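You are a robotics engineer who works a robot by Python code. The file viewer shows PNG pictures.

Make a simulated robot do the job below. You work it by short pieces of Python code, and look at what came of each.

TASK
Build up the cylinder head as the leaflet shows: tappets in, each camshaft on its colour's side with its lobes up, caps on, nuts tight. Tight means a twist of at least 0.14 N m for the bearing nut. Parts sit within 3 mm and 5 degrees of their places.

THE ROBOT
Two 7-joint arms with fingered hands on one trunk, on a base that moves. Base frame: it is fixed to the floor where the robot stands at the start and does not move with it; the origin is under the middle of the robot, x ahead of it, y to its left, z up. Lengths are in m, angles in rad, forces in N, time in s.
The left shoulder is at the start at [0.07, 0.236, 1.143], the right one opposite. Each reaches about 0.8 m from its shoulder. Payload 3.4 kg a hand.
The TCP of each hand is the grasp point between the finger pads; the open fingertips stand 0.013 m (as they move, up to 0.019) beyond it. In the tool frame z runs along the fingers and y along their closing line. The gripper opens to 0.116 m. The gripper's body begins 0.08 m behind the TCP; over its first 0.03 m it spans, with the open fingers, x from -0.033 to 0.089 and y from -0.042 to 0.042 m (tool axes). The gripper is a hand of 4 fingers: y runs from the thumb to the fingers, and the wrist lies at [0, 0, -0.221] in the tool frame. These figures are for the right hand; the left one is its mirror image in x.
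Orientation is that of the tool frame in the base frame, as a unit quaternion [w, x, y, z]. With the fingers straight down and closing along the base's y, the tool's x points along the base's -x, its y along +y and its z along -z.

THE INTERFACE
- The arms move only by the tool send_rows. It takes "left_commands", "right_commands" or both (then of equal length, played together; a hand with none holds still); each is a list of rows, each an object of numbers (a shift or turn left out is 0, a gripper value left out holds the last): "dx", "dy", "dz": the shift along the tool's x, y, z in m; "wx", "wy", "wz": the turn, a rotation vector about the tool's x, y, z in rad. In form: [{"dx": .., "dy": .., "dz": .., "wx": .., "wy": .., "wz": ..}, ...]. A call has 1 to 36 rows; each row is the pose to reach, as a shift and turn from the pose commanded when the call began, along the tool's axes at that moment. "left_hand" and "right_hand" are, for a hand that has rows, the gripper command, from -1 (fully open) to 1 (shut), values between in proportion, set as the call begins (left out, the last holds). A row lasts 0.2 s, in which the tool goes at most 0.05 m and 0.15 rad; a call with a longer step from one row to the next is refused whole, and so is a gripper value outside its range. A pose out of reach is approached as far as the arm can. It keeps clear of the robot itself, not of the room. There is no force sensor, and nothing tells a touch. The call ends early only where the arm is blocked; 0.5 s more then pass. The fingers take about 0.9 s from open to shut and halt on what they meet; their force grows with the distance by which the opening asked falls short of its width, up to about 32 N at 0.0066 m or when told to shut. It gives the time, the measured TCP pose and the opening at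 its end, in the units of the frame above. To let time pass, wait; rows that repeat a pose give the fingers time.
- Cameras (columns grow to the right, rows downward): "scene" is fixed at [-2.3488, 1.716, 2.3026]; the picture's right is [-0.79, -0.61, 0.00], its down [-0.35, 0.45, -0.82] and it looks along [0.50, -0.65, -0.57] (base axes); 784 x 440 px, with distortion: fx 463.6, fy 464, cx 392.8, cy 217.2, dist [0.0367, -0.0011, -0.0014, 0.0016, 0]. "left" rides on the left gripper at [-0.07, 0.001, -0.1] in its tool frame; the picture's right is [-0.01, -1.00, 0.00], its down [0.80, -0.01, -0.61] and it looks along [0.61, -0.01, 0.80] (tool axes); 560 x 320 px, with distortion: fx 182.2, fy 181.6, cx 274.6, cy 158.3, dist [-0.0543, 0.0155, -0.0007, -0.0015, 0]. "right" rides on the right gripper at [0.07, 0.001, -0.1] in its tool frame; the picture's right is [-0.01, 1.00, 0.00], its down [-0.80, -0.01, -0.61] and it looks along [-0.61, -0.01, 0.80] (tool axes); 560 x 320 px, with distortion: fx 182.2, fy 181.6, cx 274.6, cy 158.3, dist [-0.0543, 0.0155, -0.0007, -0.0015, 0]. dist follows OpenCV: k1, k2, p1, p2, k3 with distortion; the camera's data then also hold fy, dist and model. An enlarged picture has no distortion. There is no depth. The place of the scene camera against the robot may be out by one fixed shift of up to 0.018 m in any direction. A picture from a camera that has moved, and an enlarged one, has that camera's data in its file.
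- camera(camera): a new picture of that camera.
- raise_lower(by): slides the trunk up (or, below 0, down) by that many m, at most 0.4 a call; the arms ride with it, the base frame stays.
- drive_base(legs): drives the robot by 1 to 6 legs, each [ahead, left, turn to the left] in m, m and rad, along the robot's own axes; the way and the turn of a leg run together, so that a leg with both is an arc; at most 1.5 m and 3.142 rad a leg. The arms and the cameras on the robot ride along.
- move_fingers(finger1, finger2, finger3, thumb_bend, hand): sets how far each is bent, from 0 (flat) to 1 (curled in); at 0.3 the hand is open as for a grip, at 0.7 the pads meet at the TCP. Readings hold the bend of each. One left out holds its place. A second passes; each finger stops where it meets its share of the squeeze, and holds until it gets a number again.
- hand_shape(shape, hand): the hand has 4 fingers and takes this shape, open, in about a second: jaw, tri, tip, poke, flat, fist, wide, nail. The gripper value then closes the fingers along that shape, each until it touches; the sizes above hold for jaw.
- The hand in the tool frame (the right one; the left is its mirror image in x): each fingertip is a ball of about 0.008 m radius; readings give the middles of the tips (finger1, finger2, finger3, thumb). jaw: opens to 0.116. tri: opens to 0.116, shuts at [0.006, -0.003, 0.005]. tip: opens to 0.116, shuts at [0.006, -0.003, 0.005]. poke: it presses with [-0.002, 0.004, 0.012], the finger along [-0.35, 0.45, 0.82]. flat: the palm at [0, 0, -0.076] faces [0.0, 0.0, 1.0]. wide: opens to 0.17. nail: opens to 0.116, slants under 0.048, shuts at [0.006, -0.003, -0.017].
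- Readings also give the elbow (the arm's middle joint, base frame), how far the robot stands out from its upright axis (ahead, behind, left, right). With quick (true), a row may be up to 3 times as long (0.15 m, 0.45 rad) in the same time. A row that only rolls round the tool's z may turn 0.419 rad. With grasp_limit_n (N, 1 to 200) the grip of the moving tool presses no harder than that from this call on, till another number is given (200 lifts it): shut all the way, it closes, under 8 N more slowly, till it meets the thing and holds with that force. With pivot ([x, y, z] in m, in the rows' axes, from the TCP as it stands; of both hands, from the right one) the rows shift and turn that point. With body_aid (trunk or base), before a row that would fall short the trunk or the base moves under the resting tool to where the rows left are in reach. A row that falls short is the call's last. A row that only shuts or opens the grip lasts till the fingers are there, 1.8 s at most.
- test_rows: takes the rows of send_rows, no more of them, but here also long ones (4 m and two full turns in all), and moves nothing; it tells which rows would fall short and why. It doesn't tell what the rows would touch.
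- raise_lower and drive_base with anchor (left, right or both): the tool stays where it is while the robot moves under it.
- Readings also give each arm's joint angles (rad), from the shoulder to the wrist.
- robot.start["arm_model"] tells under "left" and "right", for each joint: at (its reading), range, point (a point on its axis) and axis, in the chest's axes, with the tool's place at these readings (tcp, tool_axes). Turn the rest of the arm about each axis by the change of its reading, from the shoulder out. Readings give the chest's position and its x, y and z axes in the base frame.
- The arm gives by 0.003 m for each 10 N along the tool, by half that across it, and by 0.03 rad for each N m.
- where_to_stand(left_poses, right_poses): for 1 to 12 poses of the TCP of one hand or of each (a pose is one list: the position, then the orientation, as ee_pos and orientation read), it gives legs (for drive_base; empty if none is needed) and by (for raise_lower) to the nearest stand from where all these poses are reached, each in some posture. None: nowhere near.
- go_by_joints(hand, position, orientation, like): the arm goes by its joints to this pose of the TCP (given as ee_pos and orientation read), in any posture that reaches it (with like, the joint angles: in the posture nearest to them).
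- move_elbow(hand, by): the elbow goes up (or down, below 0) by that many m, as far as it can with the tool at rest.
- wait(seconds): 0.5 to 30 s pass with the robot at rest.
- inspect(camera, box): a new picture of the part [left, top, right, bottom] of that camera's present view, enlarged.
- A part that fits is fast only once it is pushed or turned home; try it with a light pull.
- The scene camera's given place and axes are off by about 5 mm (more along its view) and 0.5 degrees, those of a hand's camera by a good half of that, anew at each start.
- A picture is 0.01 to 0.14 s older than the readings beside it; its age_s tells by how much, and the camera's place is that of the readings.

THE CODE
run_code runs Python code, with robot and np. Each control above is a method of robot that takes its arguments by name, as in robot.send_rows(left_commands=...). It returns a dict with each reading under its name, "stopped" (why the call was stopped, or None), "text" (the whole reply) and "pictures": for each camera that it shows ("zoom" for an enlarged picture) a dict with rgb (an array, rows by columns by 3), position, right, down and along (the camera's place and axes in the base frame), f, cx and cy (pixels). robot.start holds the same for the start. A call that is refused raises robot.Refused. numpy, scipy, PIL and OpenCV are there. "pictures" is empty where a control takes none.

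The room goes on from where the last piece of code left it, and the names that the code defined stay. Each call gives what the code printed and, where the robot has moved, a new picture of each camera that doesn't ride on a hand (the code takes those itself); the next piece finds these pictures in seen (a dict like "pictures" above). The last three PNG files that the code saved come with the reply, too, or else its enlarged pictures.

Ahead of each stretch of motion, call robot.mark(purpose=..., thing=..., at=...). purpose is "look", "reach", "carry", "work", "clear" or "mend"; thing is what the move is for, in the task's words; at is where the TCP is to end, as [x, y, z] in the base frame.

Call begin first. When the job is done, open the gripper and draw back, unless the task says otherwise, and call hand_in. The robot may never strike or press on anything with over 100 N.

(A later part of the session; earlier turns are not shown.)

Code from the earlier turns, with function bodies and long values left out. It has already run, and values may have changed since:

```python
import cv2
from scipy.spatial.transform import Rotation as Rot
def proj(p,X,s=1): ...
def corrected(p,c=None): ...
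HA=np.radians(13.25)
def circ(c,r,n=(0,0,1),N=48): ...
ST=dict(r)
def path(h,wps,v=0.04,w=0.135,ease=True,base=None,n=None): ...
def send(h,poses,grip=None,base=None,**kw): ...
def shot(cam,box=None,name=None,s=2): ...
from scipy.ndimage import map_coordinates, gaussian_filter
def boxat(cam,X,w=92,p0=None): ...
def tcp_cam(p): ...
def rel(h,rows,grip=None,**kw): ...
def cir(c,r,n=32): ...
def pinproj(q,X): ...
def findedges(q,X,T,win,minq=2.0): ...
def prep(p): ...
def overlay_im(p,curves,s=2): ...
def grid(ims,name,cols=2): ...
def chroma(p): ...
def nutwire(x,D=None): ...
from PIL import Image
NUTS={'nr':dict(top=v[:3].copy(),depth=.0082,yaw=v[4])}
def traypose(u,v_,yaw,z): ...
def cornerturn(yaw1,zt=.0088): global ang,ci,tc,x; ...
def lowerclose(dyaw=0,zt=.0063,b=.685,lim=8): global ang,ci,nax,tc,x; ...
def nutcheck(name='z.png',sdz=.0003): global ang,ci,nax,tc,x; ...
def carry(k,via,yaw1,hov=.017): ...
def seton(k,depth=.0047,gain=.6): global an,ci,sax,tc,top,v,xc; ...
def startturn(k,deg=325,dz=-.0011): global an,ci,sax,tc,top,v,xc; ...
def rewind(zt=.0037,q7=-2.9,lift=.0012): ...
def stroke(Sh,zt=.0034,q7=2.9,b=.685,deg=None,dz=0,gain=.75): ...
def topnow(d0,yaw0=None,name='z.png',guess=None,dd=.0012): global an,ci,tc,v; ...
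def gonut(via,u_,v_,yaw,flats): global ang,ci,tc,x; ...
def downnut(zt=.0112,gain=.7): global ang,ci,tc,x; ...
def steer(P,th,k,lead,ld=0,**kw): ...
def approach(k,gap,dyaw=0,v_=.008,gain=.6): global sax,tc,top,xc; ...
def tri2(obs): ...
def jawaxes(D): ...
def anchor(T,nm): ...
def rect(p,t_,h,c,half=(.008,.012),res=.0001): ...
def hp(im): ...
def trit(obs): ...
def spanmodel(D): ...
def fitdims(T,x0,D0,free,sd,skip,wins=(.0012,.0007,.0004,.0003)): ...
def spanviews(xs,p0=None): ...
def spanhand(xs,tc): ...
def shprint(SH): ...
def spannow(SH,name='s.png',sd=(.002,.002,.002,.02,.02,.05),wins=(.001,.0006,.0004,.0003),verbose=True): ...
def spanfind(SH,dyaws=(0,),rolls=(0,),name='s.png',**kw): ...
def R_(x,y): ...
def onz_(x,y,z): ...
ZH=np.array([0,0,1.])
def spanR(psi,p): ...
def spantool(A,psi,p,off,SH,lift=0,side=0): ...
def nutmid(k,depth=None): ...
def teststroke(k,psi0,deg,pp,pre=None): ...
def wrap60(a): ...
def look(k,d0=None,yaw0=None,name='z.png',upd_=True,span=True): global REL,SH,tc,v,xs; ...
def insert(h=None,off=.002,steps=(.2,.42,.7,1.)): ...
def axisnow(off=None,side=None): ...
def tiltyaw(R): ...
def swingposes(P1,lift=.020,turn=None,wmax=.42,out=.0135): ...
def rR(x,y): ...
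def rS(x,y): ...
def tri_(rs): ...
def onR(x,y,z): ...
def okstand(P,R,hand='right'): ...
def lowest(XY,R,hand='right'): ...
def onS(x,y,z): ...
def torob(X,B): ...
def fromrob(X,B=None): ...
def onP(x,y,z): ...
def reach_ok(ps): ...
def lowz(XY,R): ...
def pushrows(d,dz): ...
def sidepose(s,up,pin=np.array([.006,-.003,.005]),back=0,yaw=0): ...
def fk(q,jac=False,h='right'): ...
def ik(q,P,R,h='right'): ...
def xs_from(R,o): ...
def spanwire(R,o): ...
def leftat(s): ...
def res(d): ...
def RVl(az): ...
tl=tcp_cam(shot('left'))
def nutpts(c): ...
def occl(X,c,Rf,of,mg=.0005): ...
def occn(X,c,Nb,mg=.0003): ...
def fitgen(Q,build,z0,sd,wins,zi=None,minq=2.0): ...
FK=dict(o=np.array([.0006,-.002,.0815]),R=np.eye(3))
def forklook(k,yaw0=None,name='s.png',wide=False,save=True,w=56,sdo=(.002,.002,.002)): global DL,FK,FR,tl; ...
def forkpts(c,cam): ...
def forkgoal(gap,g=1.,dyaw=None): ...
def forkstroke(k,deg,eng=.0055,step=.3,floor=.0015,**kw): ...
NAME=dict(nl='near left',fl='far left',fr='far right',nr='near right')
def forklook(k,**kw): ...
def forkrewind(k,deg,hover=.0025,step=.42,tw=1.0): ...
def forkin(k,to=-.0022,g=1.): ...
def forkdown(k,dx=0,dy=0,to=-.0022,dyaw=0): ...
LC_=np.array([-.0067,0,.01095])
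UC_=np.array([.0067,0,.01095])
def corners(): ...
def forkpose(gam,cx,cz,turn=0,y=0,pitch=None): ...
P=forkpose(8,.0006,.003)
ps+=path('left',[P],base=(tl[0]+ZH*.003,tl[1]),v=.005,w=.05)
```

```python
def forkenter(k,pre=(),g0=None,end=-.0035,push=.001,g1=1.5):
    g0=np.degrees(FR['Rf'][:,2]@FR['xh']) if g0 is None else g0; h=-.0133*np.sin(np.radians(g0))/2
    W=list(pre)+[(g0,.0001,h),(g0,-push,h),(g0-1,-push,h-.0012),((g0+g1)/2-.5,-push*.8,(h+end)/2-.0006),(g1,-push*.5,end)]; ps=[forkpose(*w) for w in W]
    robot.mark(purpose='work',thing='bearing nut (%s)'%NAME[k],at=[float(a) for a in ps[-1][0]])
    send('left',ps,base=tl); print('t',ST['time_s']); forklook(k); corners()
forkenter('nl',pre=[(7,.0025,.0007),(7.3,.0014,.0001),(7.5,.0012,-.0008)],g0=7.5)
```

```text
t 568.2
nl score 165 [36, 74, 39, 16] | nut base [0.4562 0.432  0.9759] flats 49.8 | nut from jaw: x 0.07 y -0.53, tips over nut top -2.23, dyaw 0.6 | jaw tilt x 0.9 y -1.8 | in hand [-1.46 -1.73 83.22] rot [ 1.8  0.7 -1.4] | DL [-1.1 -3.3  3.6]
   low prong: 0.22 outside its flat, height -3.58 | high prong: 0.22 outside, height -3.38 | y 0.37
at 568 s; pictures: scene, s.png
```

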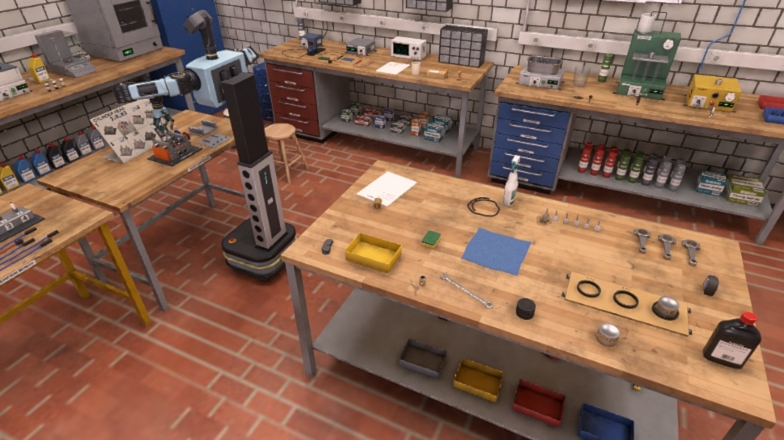

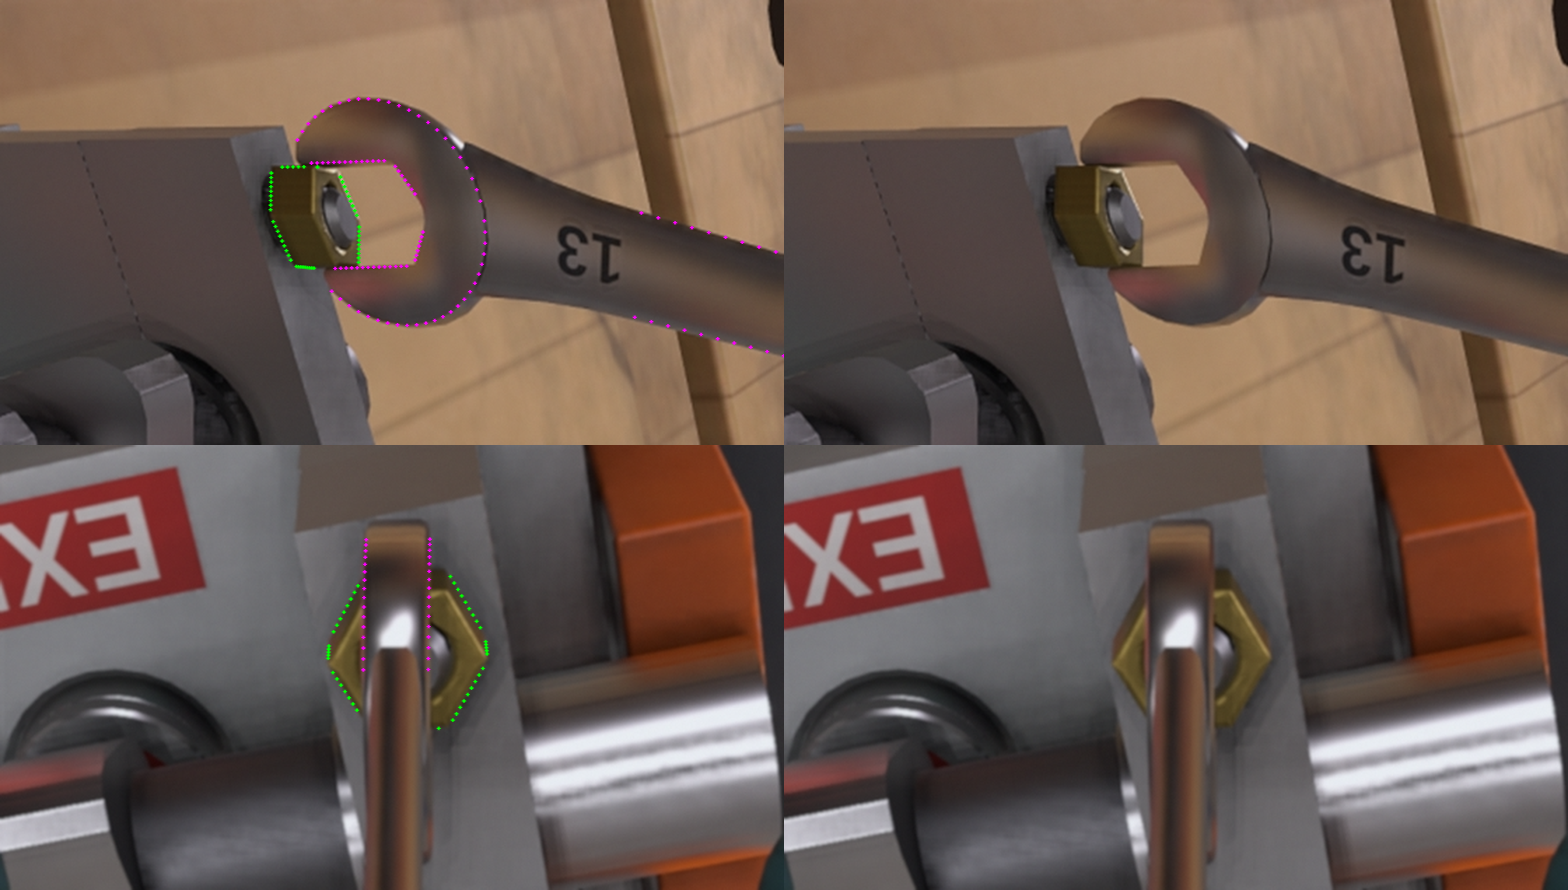

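```python
def stroke_(k,deg,**kw):
    forkstroke(k,deg+4,eng=.0040,floor=.0026,**kw); N=NUTS[k]; N['depth']=min(N['depth']+deg/360*.00125,.010); N['yaw']-=np.radians(deg); forklook(k); corners()
def studdepth(k,name='d.png',w=34):
    "depth of the nut's base under the stud top, from the side camera"
    Nb=FR['Nb']; Z=shot('right',boxat('right',Nb+[0,0,.005],w=w)); q=prep(Z); ds=np.arange(.0055,.0112,.0001); S=[]
    findedges(q,Nb[None],np.array([[1.,0,0]]),.001); gx,gy=q['_c']['grad']
    for d in ds:
        X,T=cir(Nb+[0,0,d],.003,48); uv=pinproj(q,X)[0]; t=pinproj(q,X+T*1e-4)[0]-uv; t/=np.linalg.norm(t,axis=1)[:,None]; n=np.c_[-t[:,1],t[:,0]]
        g=np.array([map_coordinates(gx[...,c],[uv[:,1],uv[:,0]],order=1)*n[:,0]+map_coordinates(gy[...,c],[uv[:,1],uv[:,0]],order=1)*n[:,1] for c in range(3)]); S.append(np.sqrt(np.sqrt((g**2).mean(0))).mean())
    d=ds[int(np.argmax(S))]; print('stud depth %.2f (counted %.2f) peak %.2f/%.2f'%(d*1e3,NUTS[k]['depth']*1e3,max(S),np.median(S)))
    if name: grid([overlay_im(Z,[circ(Nb+[0,0,d],.003,ZH)]+nutwire(np.r_[Nb,FR['yaw']])[:1],1.4),np.array(Image.fromarray(Z['rgb']).resize((784,int(Z['rgb'].shape[0]*1.4)),Image.LANCZOS))],name)
    return d
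studdepth('nl')
stroke_('nl',300)
```

```text
stud depth 8.20 (counted 8.14) peak 2.92/1.21
t 572.8 [1.782, 0.862, -2.199, 2.117, -1.7, 1.101, -2.71] [[0.0192, 0.0063, 0.0013], [0.0191, -0.0083, 0.0009]]
nl score 132 [18, 63, 35, 16] | nut base [0.4563 0.4322 0.9744] flats 49.7 | nut from jaw: x 0.36 y -0.64, tips over nut top -3.34, dyaw 1.8 | jaw tilt x 1.8 y -1.4 | in hand [-1.43 -1.22 84.58] rot [ 1.3  1.9 -4. ] | DL [-1.6 -3.7  2. ]
   low prong: 0.44 outside its flat, height -4.80 | high prong: -0.02 outside, height -4.39 | y 0.51
at 573 s; pictures: scene, d.png, s.png
```

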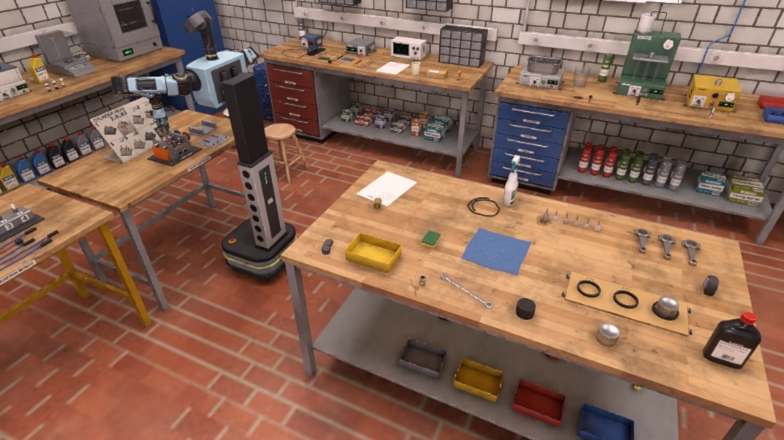

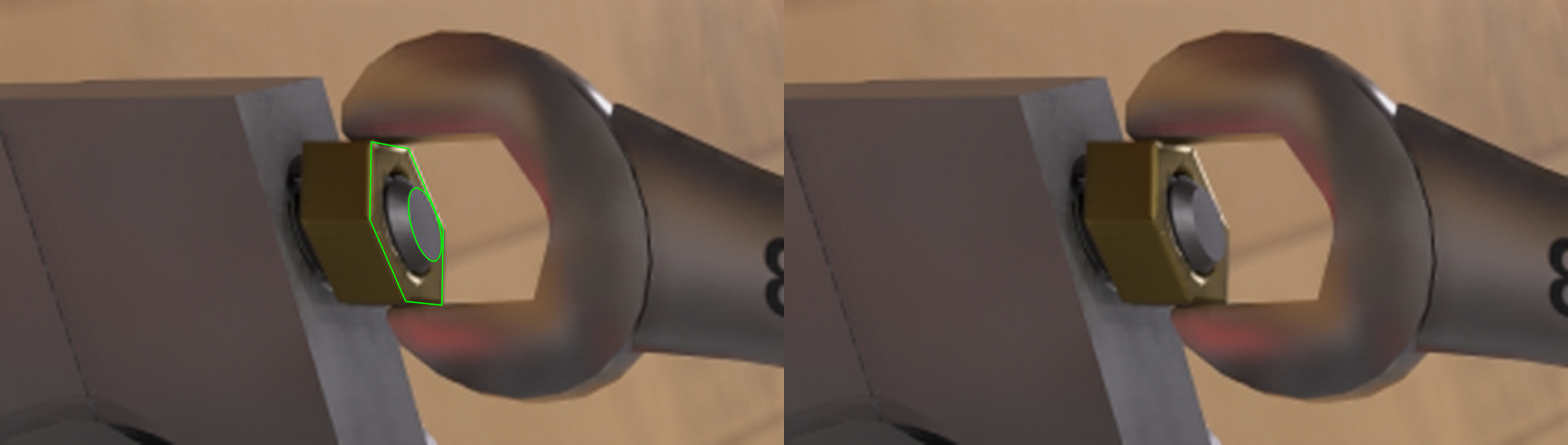

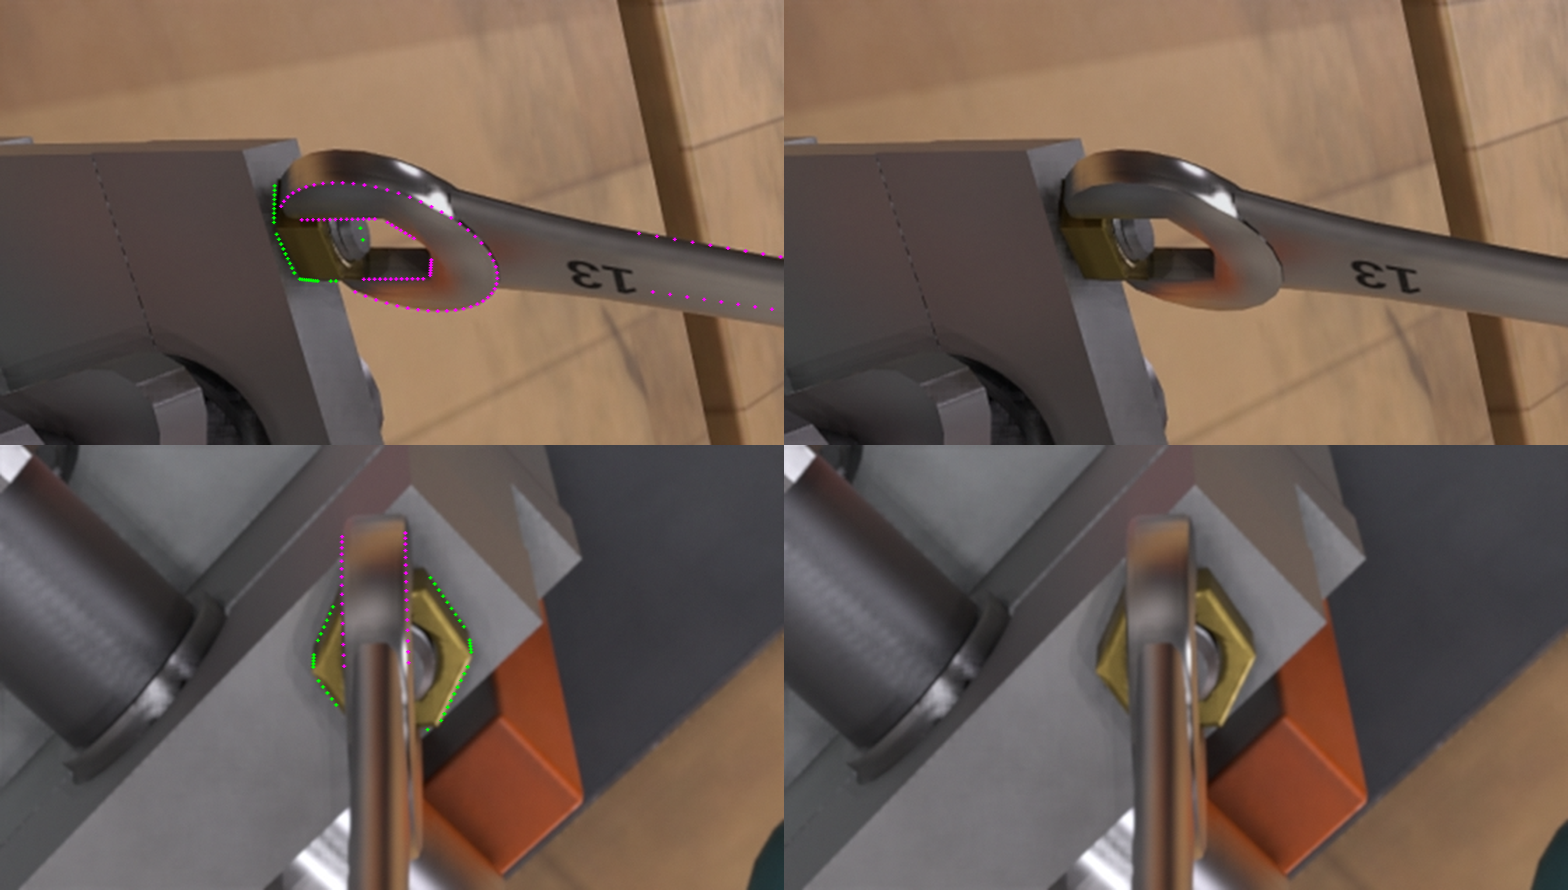

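```python
def rewind_(k,deg,step=.42,tw=1.0,gam=7.5,cx=.0012,cz=.0007):
    C=corners()/1e3; up=.003-C[:,2].min(); tip=FR['o']+FR['Rf']@[0,0,.01095]
    ps=[(tl[0]+ZH*up*s,Rot.from_euler('z',np.radians(r)).as_matrix()@tl[1]) for s,r in ((.3,2),(.8,2.5))]
    a=np.radians(deg+FR['dyaw']+tw); E=forkpose(gam,cx,.003,turn=deg+tw); Qa=Rot.from_euler('z',a).as_matrix(); th=tl[1].T@(tip-tl[0])
    dw=Rot.from_matrix((Qa@tl[1]).T@E[1]).as_rotvec(); t0=tip+ZH*up; t1=E[0]+E[1]@th
    n=int(np.ceil(abs(a)/step+1.5)); wt=np.ones(n); wt[0]=.25; wt[-1]=.3
    for s in np.cumsum(wt)/wt.sum():
        b=np.clip((s-.7)/.3,0,1); b=b*b*(3-2*b); R=Rot.from_euler('z',a*s).as_matrix()@tl[1]@Rot.from_rotvec(dw*b).as_matrix(); ps.append((t0+(t1-t0)*s-R@th,R))
    ps+=[forkpose(gam,cx,z,turn=deg+tw) for z in ((.003+cz)/2,cz)]
    robot.mark(purpose='work',thing='bearing nut (%s)'%NAME[k],at=[float(a) for a in ps[-1][0]])
    send('left',ps,base=tl,quick=True); print('t',ST['time_s'],ST['left_joint angles'],ST['left_fingertips'][1:3]); forklook(k); return corners()
C=rewind_('nl',300); studdepth('nl')
```

```text
low prong: 0.44 outside its flat, height -4.80 | high prong: -0.02 outside, height -4.39 | y 0.51
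t 577.1 [1.518, 1.018, -1.944, 2.25, -1.965, 1.225, 2.639] [[0.0192, 0.0063, 0.0013], [0.0191, -0.0083, 0.0009]]
nl score 173 [39, 75, 40, 20] | nut base [0.4564 0.4325 0.975 ] flats 45.4 | nut from jaw: x -0.11 y 0.54, tips over nut top 1.96, dyaw -2.3 | jaw tilt x 7.4 y -1.1 | in hand [-0.12 -1.15 83.71] rot [ 0.5  1.5 -1.5] | DL [-1.2 -4.   3.7]
   low prong: -0.56 outside its flat, height -0.14 | high prong: 0.88 outside, height 1.59 | y -0.66
stud depth 8.80 (counted 9.19) peak 3.07/1.25
at 577 s; pictures: scene, s.png, d.png
```

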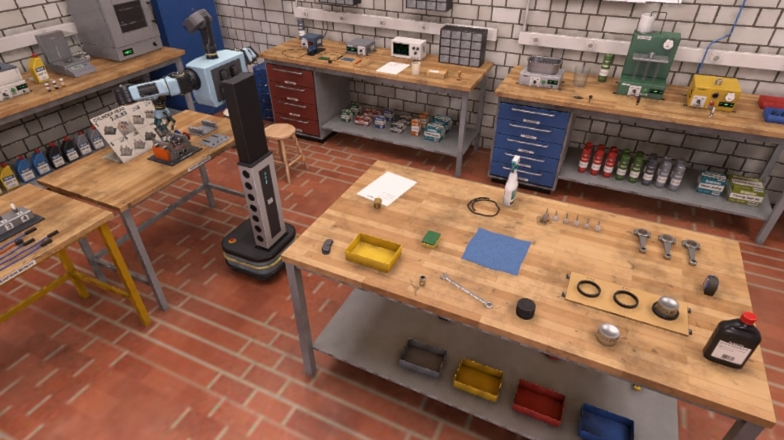

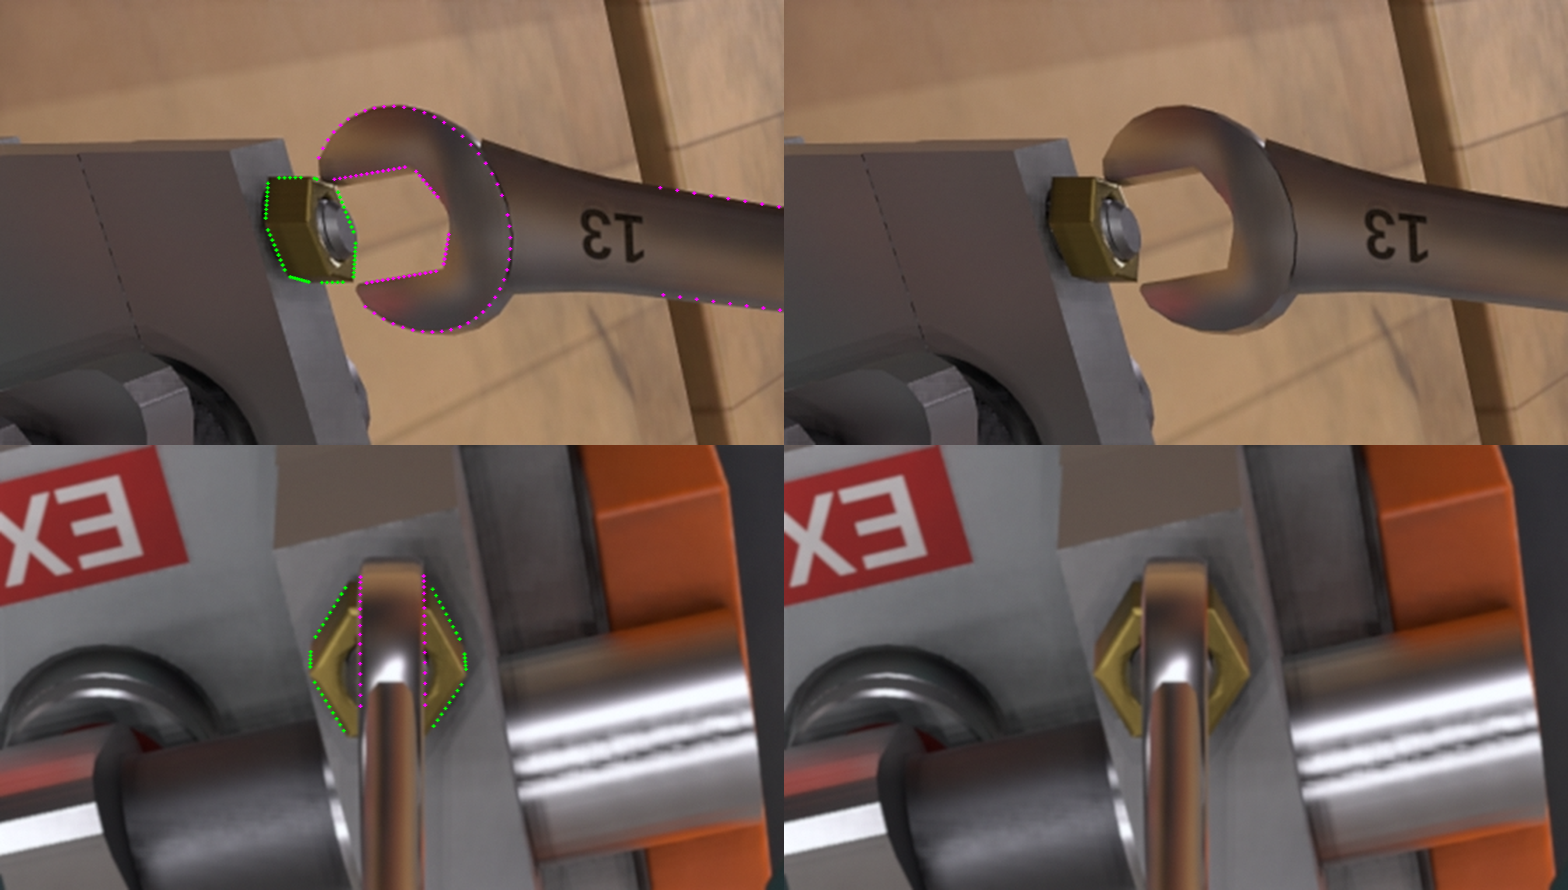

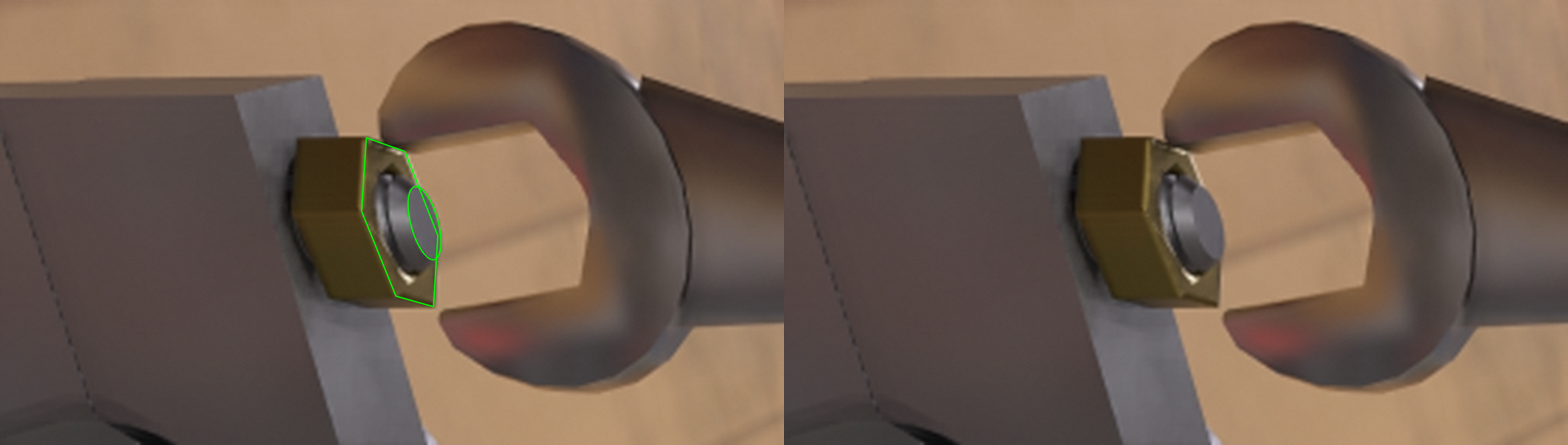

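```python
NUTS['nl']['depth']=.0091
forkenter('nl',pre=[(7.4,-.0004,.0012),(7.4,.0014,.0012),(7.5,.0014,.0002),(7.5,.0012,-.0008)],g0=7.5); studdepth('nl')
```

```text
t 579.3
nl score 170 [34, 79, 41, 16] | nut base [0.4562 0.4314 0.9756] flats 45.9 | nut from jaw: x -0.09 y -1.08, tips over nut top -1.75, dyaw 1.4 | jaw tilt x 0.9 y -1.3 | in hand [-0.43 -1.04 84.26] rot [ 1.3  0.9 -0.5] | DL [-0.  -2.6  2.8]
   low prong: 0.08 outside its flat, height -3.11 | high prong: 0.36 outside, height -2.90 | y 0.97
stud depth 8.80 (counted 9.10) peak 3.05/1.18
at 579 s; pictures: scene, s.png, d.png
```

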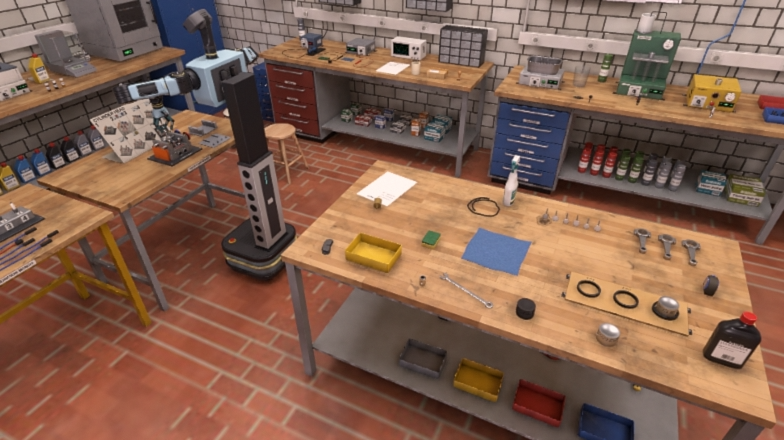

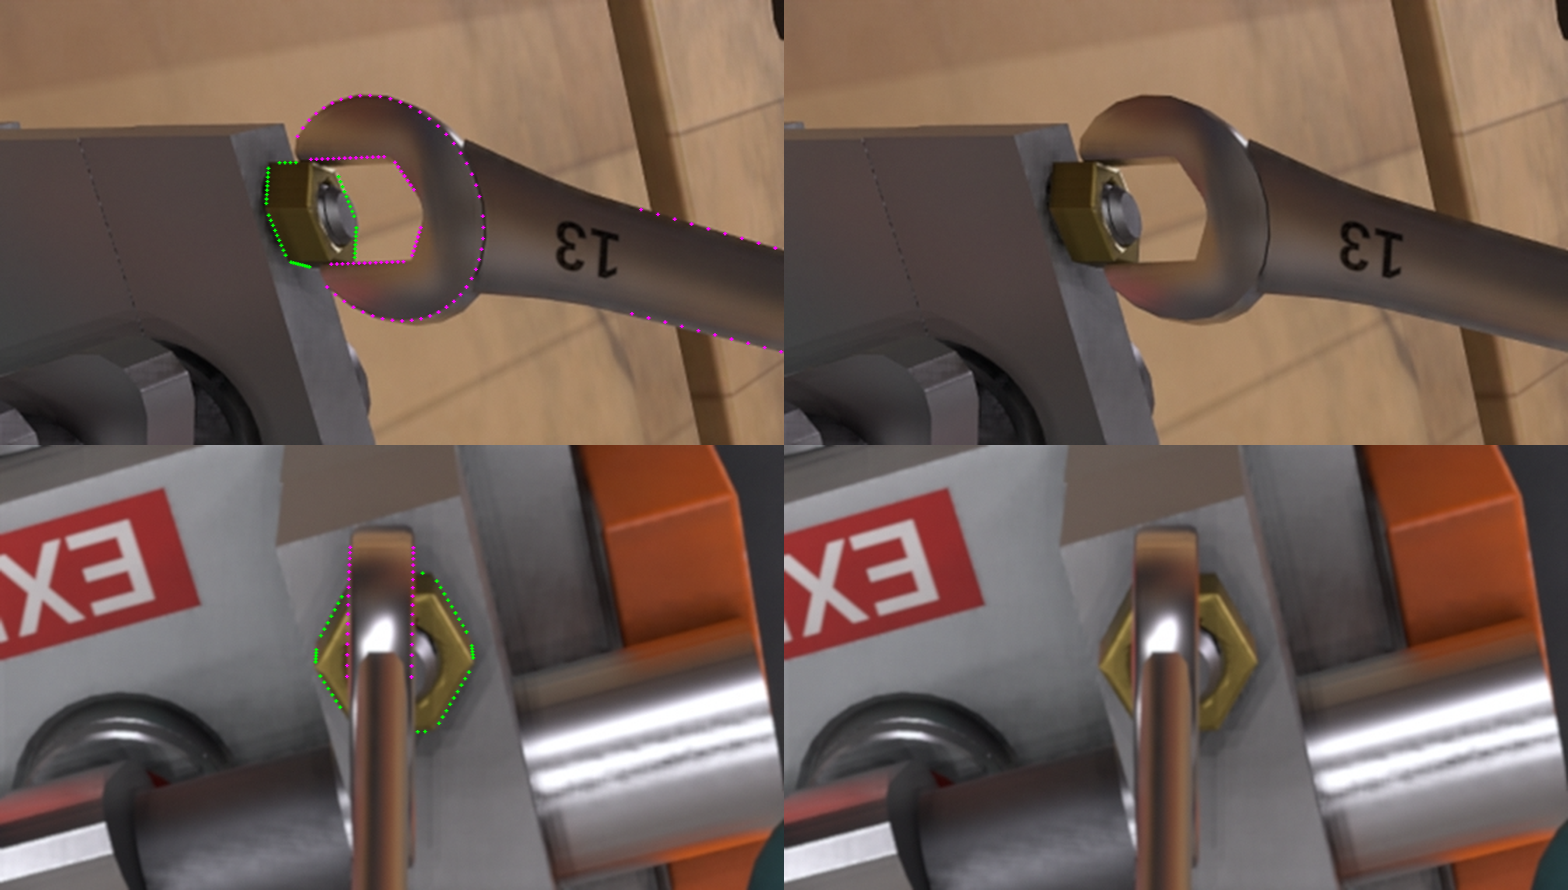

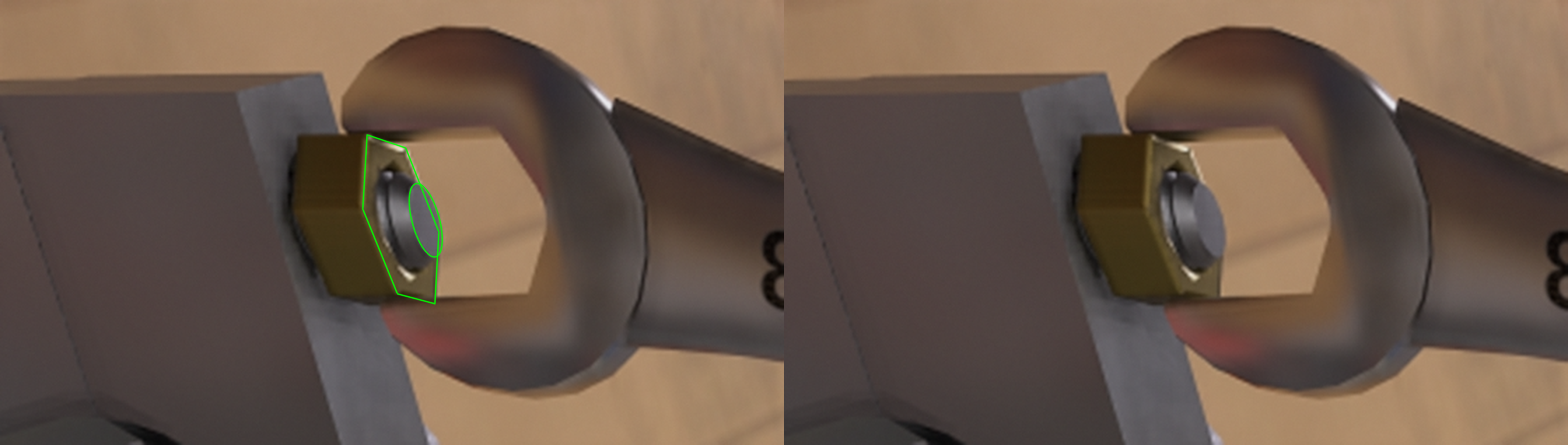

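```python
stroke_('nl',165); studdepth('nl')
```

```text
t 582.3 [1.653, 0.915, -2.082, 2.114, -1.763, 1.162, -0.433] [[0.0192, 0.0063, 0.0013], [0.0191, -0.0083, 0.0009]]
nl score 154 [20, 76, 41, 17] | nut base [0.456  0.4303 0.9752] flats 0.9 | nut from jaw: x 0.09 y -0.51, tips over nut top -4.60, dyaw 2.1 | jaw tilt x 0.8 y -0.2 | in hand [-0.85 -0.86 84.4 ] rot [-0.2  0.5 -3.5] | DL [-0.6 -3.   2.3]
   low prong: 0.25 outside its flat, height -5.95 | high prong: 0.18 outside, height -5.76 | y 0.49
stud depth 9.60 (counted 9.67) peak 3.01/1.63
at 582 s; pictures: scene, s.png, d.png
```

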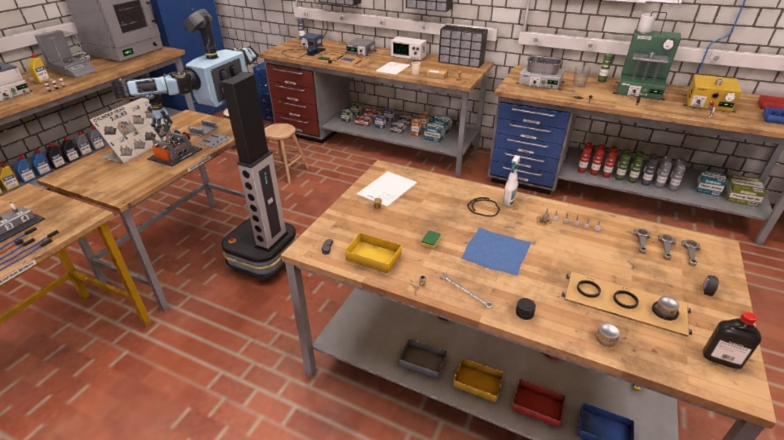

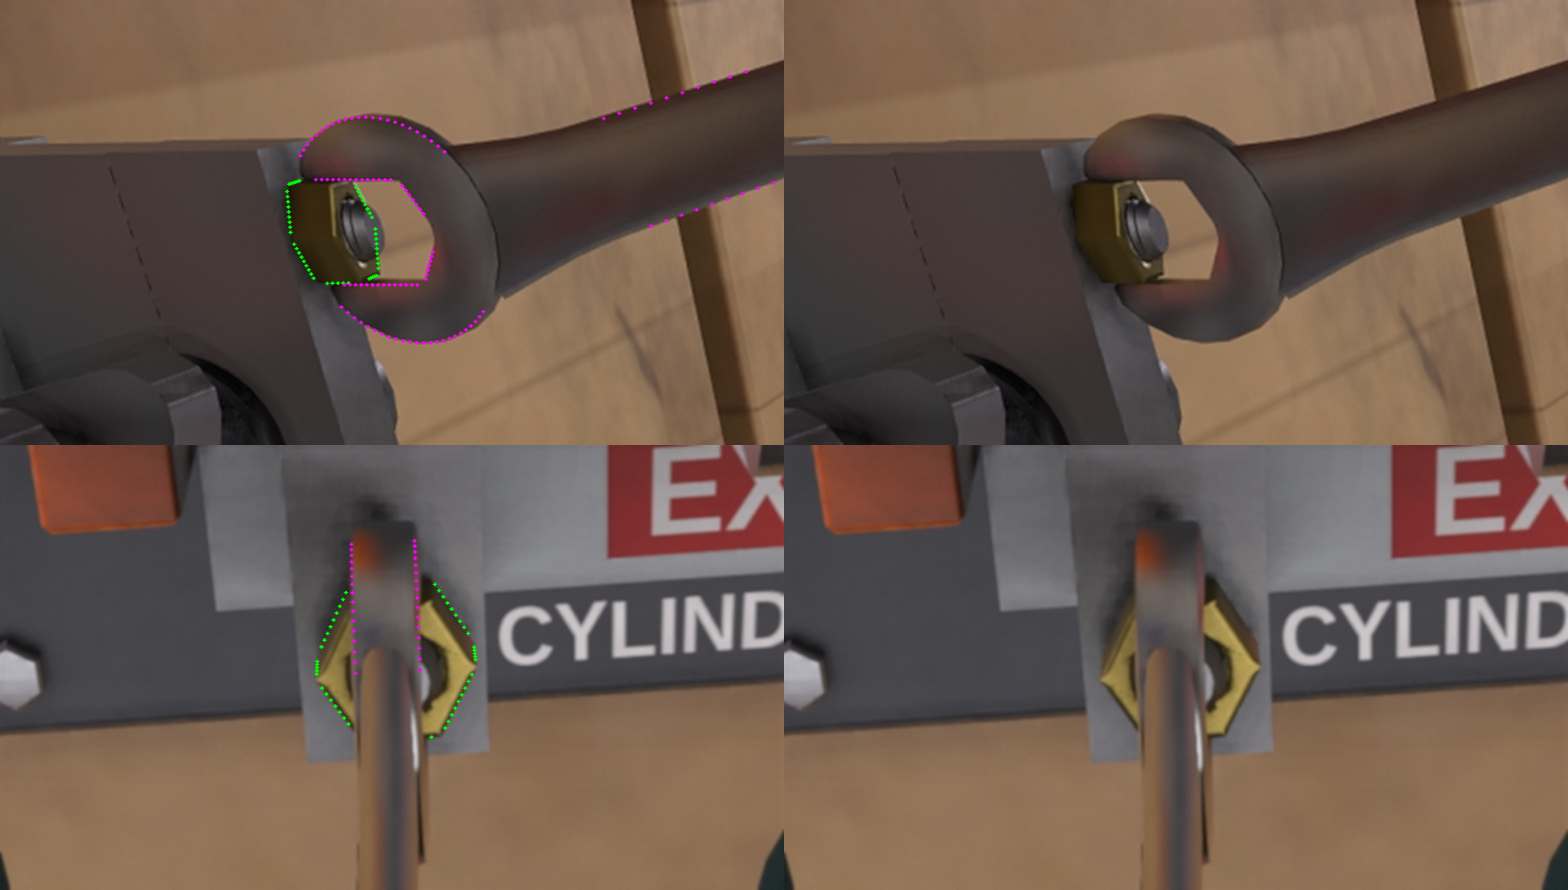

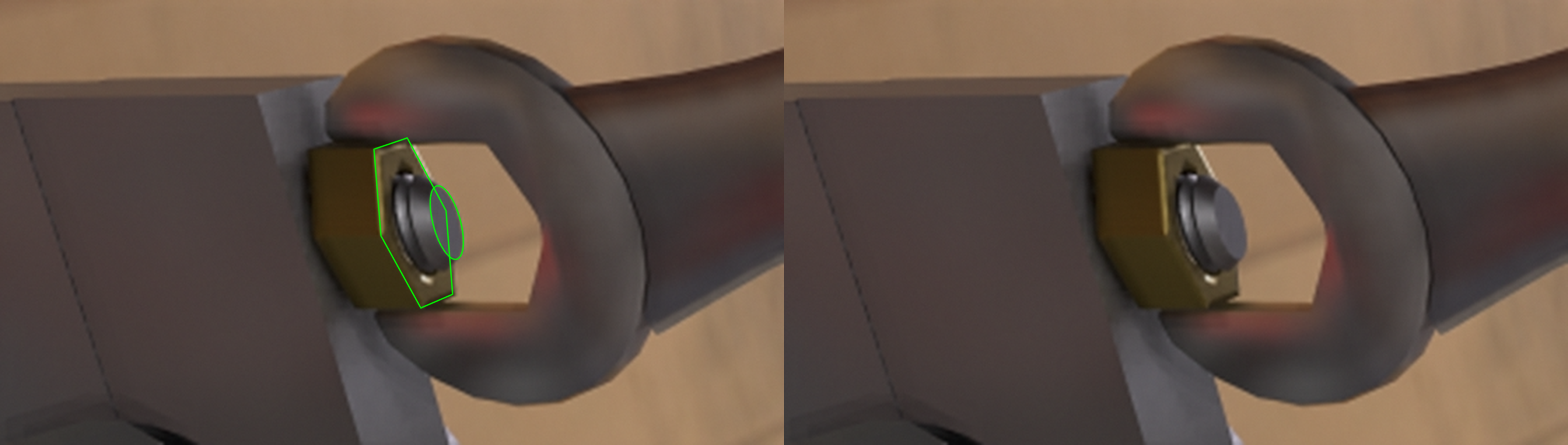

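```python
def nutlag(k,name='s.png',lag0=None):
    "nut's yaw against the hand, from the left camera alone; lag>0: the nut stays behind"
    global tl,LAG
    pl=shot('left'); tl=tcp_cam(pl); Nb0=tl[0]+tl[1]@PIV; ZL=shot('left',boxat('left',Nb0+[0,0,.005],w=66,p0=pl)); Q=[prep(chroma(ZL))]; c=Q[0]['position']; hy=np.arctan2(tl[1][1,0],tl[1][0,0]); cache={}; best=None
    def build(z,zf):
        Rn=Rot.from_euler('z',z[3]).as_matrix()
        if zf is None: cache['g']=nutpts(Rn.T@(c-z[:3]))
        X=cache['g'][0]@Rn.T+z[:3]; return [(0,X,cache['g'][1]@Rn.T,np.abs((X-tl[0])@tl[1][:,1]-FK['o'][1])>.0036)]
    for lg in ((5,15,25,35) if lag0 is None else (lag0,)):
        for d in ((0,0),(.001,0),(-.001,0),(0,.001),(0,-.001)):
            z0=np.r_[Nb0+tl[1]@[d[0],d[1],0],hy+np.radians(lg)]
            try: r=fitgen(Q,build,z0,np.array([.002,.002,.001,.2]),(.001,.0005,.0003),minq=4)
            except Exception as ex: continue
            if best is None or r[1]>best[1]: best=r
    z=best[0]; LAG=(np.degrees(z[3]-hy)+10)%60-10; NUTS[k]['yaw']=z[3]
    print('lag %.1f | flats %.1f | hand az %.1f | score %d | nut in hand %s | tips %s'%(LAG,np.degrees(z[3]-HA)%60,(np.degrees(hy-HA)+360)%360-180,best[1],np.round(tl[1].T@(z[:3]-tl[0])*1e3,1),ST['left_fingertips'][1:3]))
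    if name:
        G=build(z,None)[0]; im=np.array(Image.fromarray(ZL['rgb']).resize((784,448),Image.LANCZOS))
        for u in proj(corrected(ZL),G[1][G[3]],1.4): cv2.circle(im,(int(u[0]*16),int(u[1]*16)),20,(0,255,0),-1,cv2.LINE_AA,4)
        ZR=shot('right',boxat('right',FR['Nb']+[0,0,.012],w=56)); Zp=shot('left',(225,135,335,198)); Zq=shot('right',boxat('right',FR['Nb']+[0,0,.095],w=70))
        grid([im]+[np.array(Image.fromarray(a['rgb']).resize((784,448),Image.LANCZOS)) for a in (ZR,Zp,Zq)],name)
    return LAG
def setpiv():
    global PIV
    PIV=tl[1].T@(FR['axis']-tl[0])
def nudge(k,deg,step=.2,dz=0,**kw):
    n=max(2,int(np.ceil(abs(np.radians(deg))/step+.6))); wt=np.ones(n); wt[-1]=.5
    rel('left',[(0,0,dz*s,0,0,np.radians(deg)*s) for s in np.cumsum(wt)/wt.sum()],pivot=[float(a) for a in PIV],quick=True); return nutlag(k,**kw)
setpiv(); nutlag('nl',name=None)
robot.mark(purpose='work',thing='bearing nut (near left)',at=[float(a) for a in tl[0]])
tot=0
for d in (45,25,25,25):
    lg=nudge('nl',d); tot+=d
    if lg>9: break
print(tot,ST['time_s'],ST['left_joint angles'])
```

```text
lag 5.5 | flats 0.8 | hand az -4.7 | score 40 | nut in hand [-0.7 -1.3 96.3] | tips [[0.0192, 0.0063, 0.0013], [0.0191, -0.0083, 0.0009]]
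lag 6.5 | flats 16.7 | hand az -49.9 | score 36 | nut in hand [-0.9 -1.7 96.3] | tips [[0.0192, 0.0063, 0.0013], [0.0191, -0.0083, 0.0009]]
lag 6.3 | flats 51.4 | hand az -74.9 | score 39 | nut in hand [-0.7 -1.4 97. ] | tips [[0.0192, 0.0063, 0.0013], [0.0191, -0.0083, 0.0009]]
lag 7.2 | flats 27.3 | hand az -99.9 | score 36 | nut in hand [-1.5 -0.4 97.3] | tips [[0.0192, 0.0063, 0.0013], [0.0191, -0.0083, 0.0009]]
lag 6.6 | flats 1.6 | hand az -125.0 | score 35 | nut in hand [-1.2 -0.6 96.5] | tips [[0.0192, 0.0063, 0.0013], [0.0191, -0.0083, 0.0009]]
120 587.3 [1.74, 0.878, -2.164, 2.114, -1.723, 1.121, -2.519]
at 587 s; pictures: scene, s.png
```

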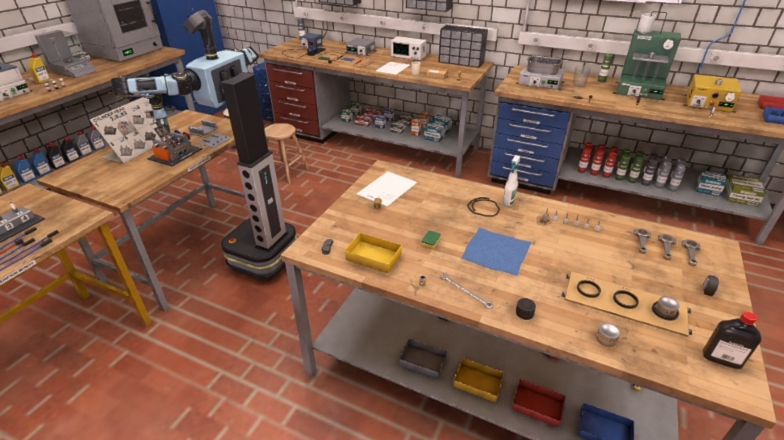

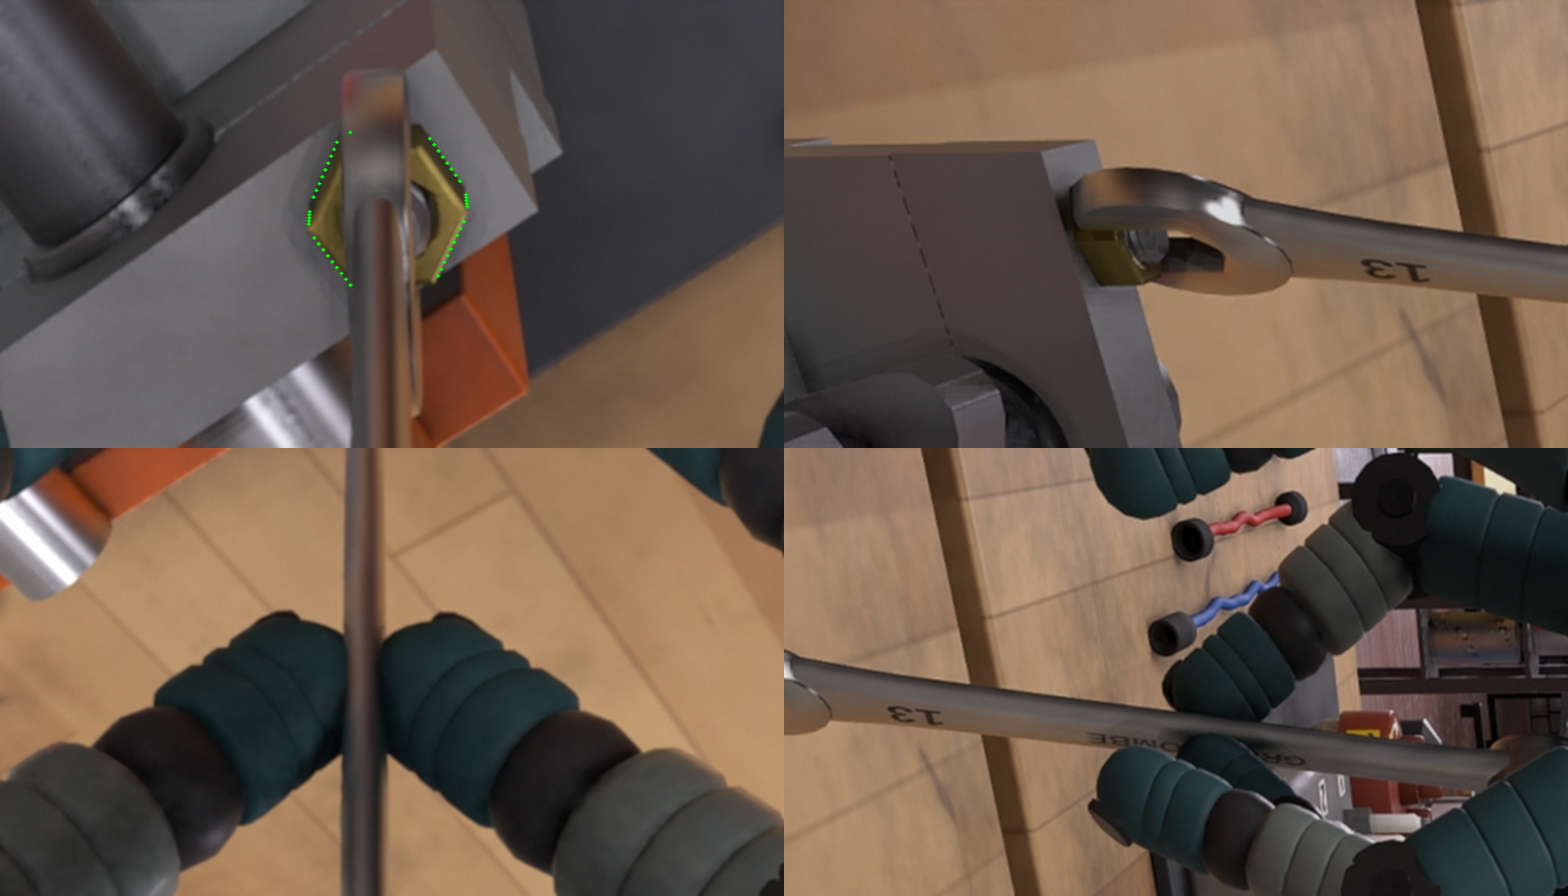

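```python
nudge('nl',22); print(ST['time_s'],ST['left_joint angles']); NUTS['nl']['depth']=.010; forklook('nl',name=None); corners(); studdepth('nl')
```

```text
lag 6.7 | flats 40.1 | hand az -146.6 | score 37 | nut in hand [-0.6 -0.1 96.4] | tips [[0.0192, 0.0063, 0.0013], [0.0191, -0.0083, 0.0009]]
588.4 [1.773, 0.871, -2.194, 2.117, -1.702, 1.103, -2.901]
nl score 137 [21, 64, 40, 13] | nut base [0.4562 0.4312 0.9744] flats 40.4 | nut from jaw: x 0.19 y -0.22, tips over nut top -4.14, dyaw 2.5 | jaw tilt x 1.2 y -0.7 | in hand [-0.7   0.18 85.1 ] rot [ 0.6  1.6 -4.4] | DL [-1.7 -2.5  1. ]
   low prong: 0.31 outside its flat, height -5.53 | high prong: 0.12 outside, height -5.25 | y 0.15
stud depth 9.90 (counted 10.00) peak 2.70/1.81
at 588 s; pictures: scene, s.png, d.png
```

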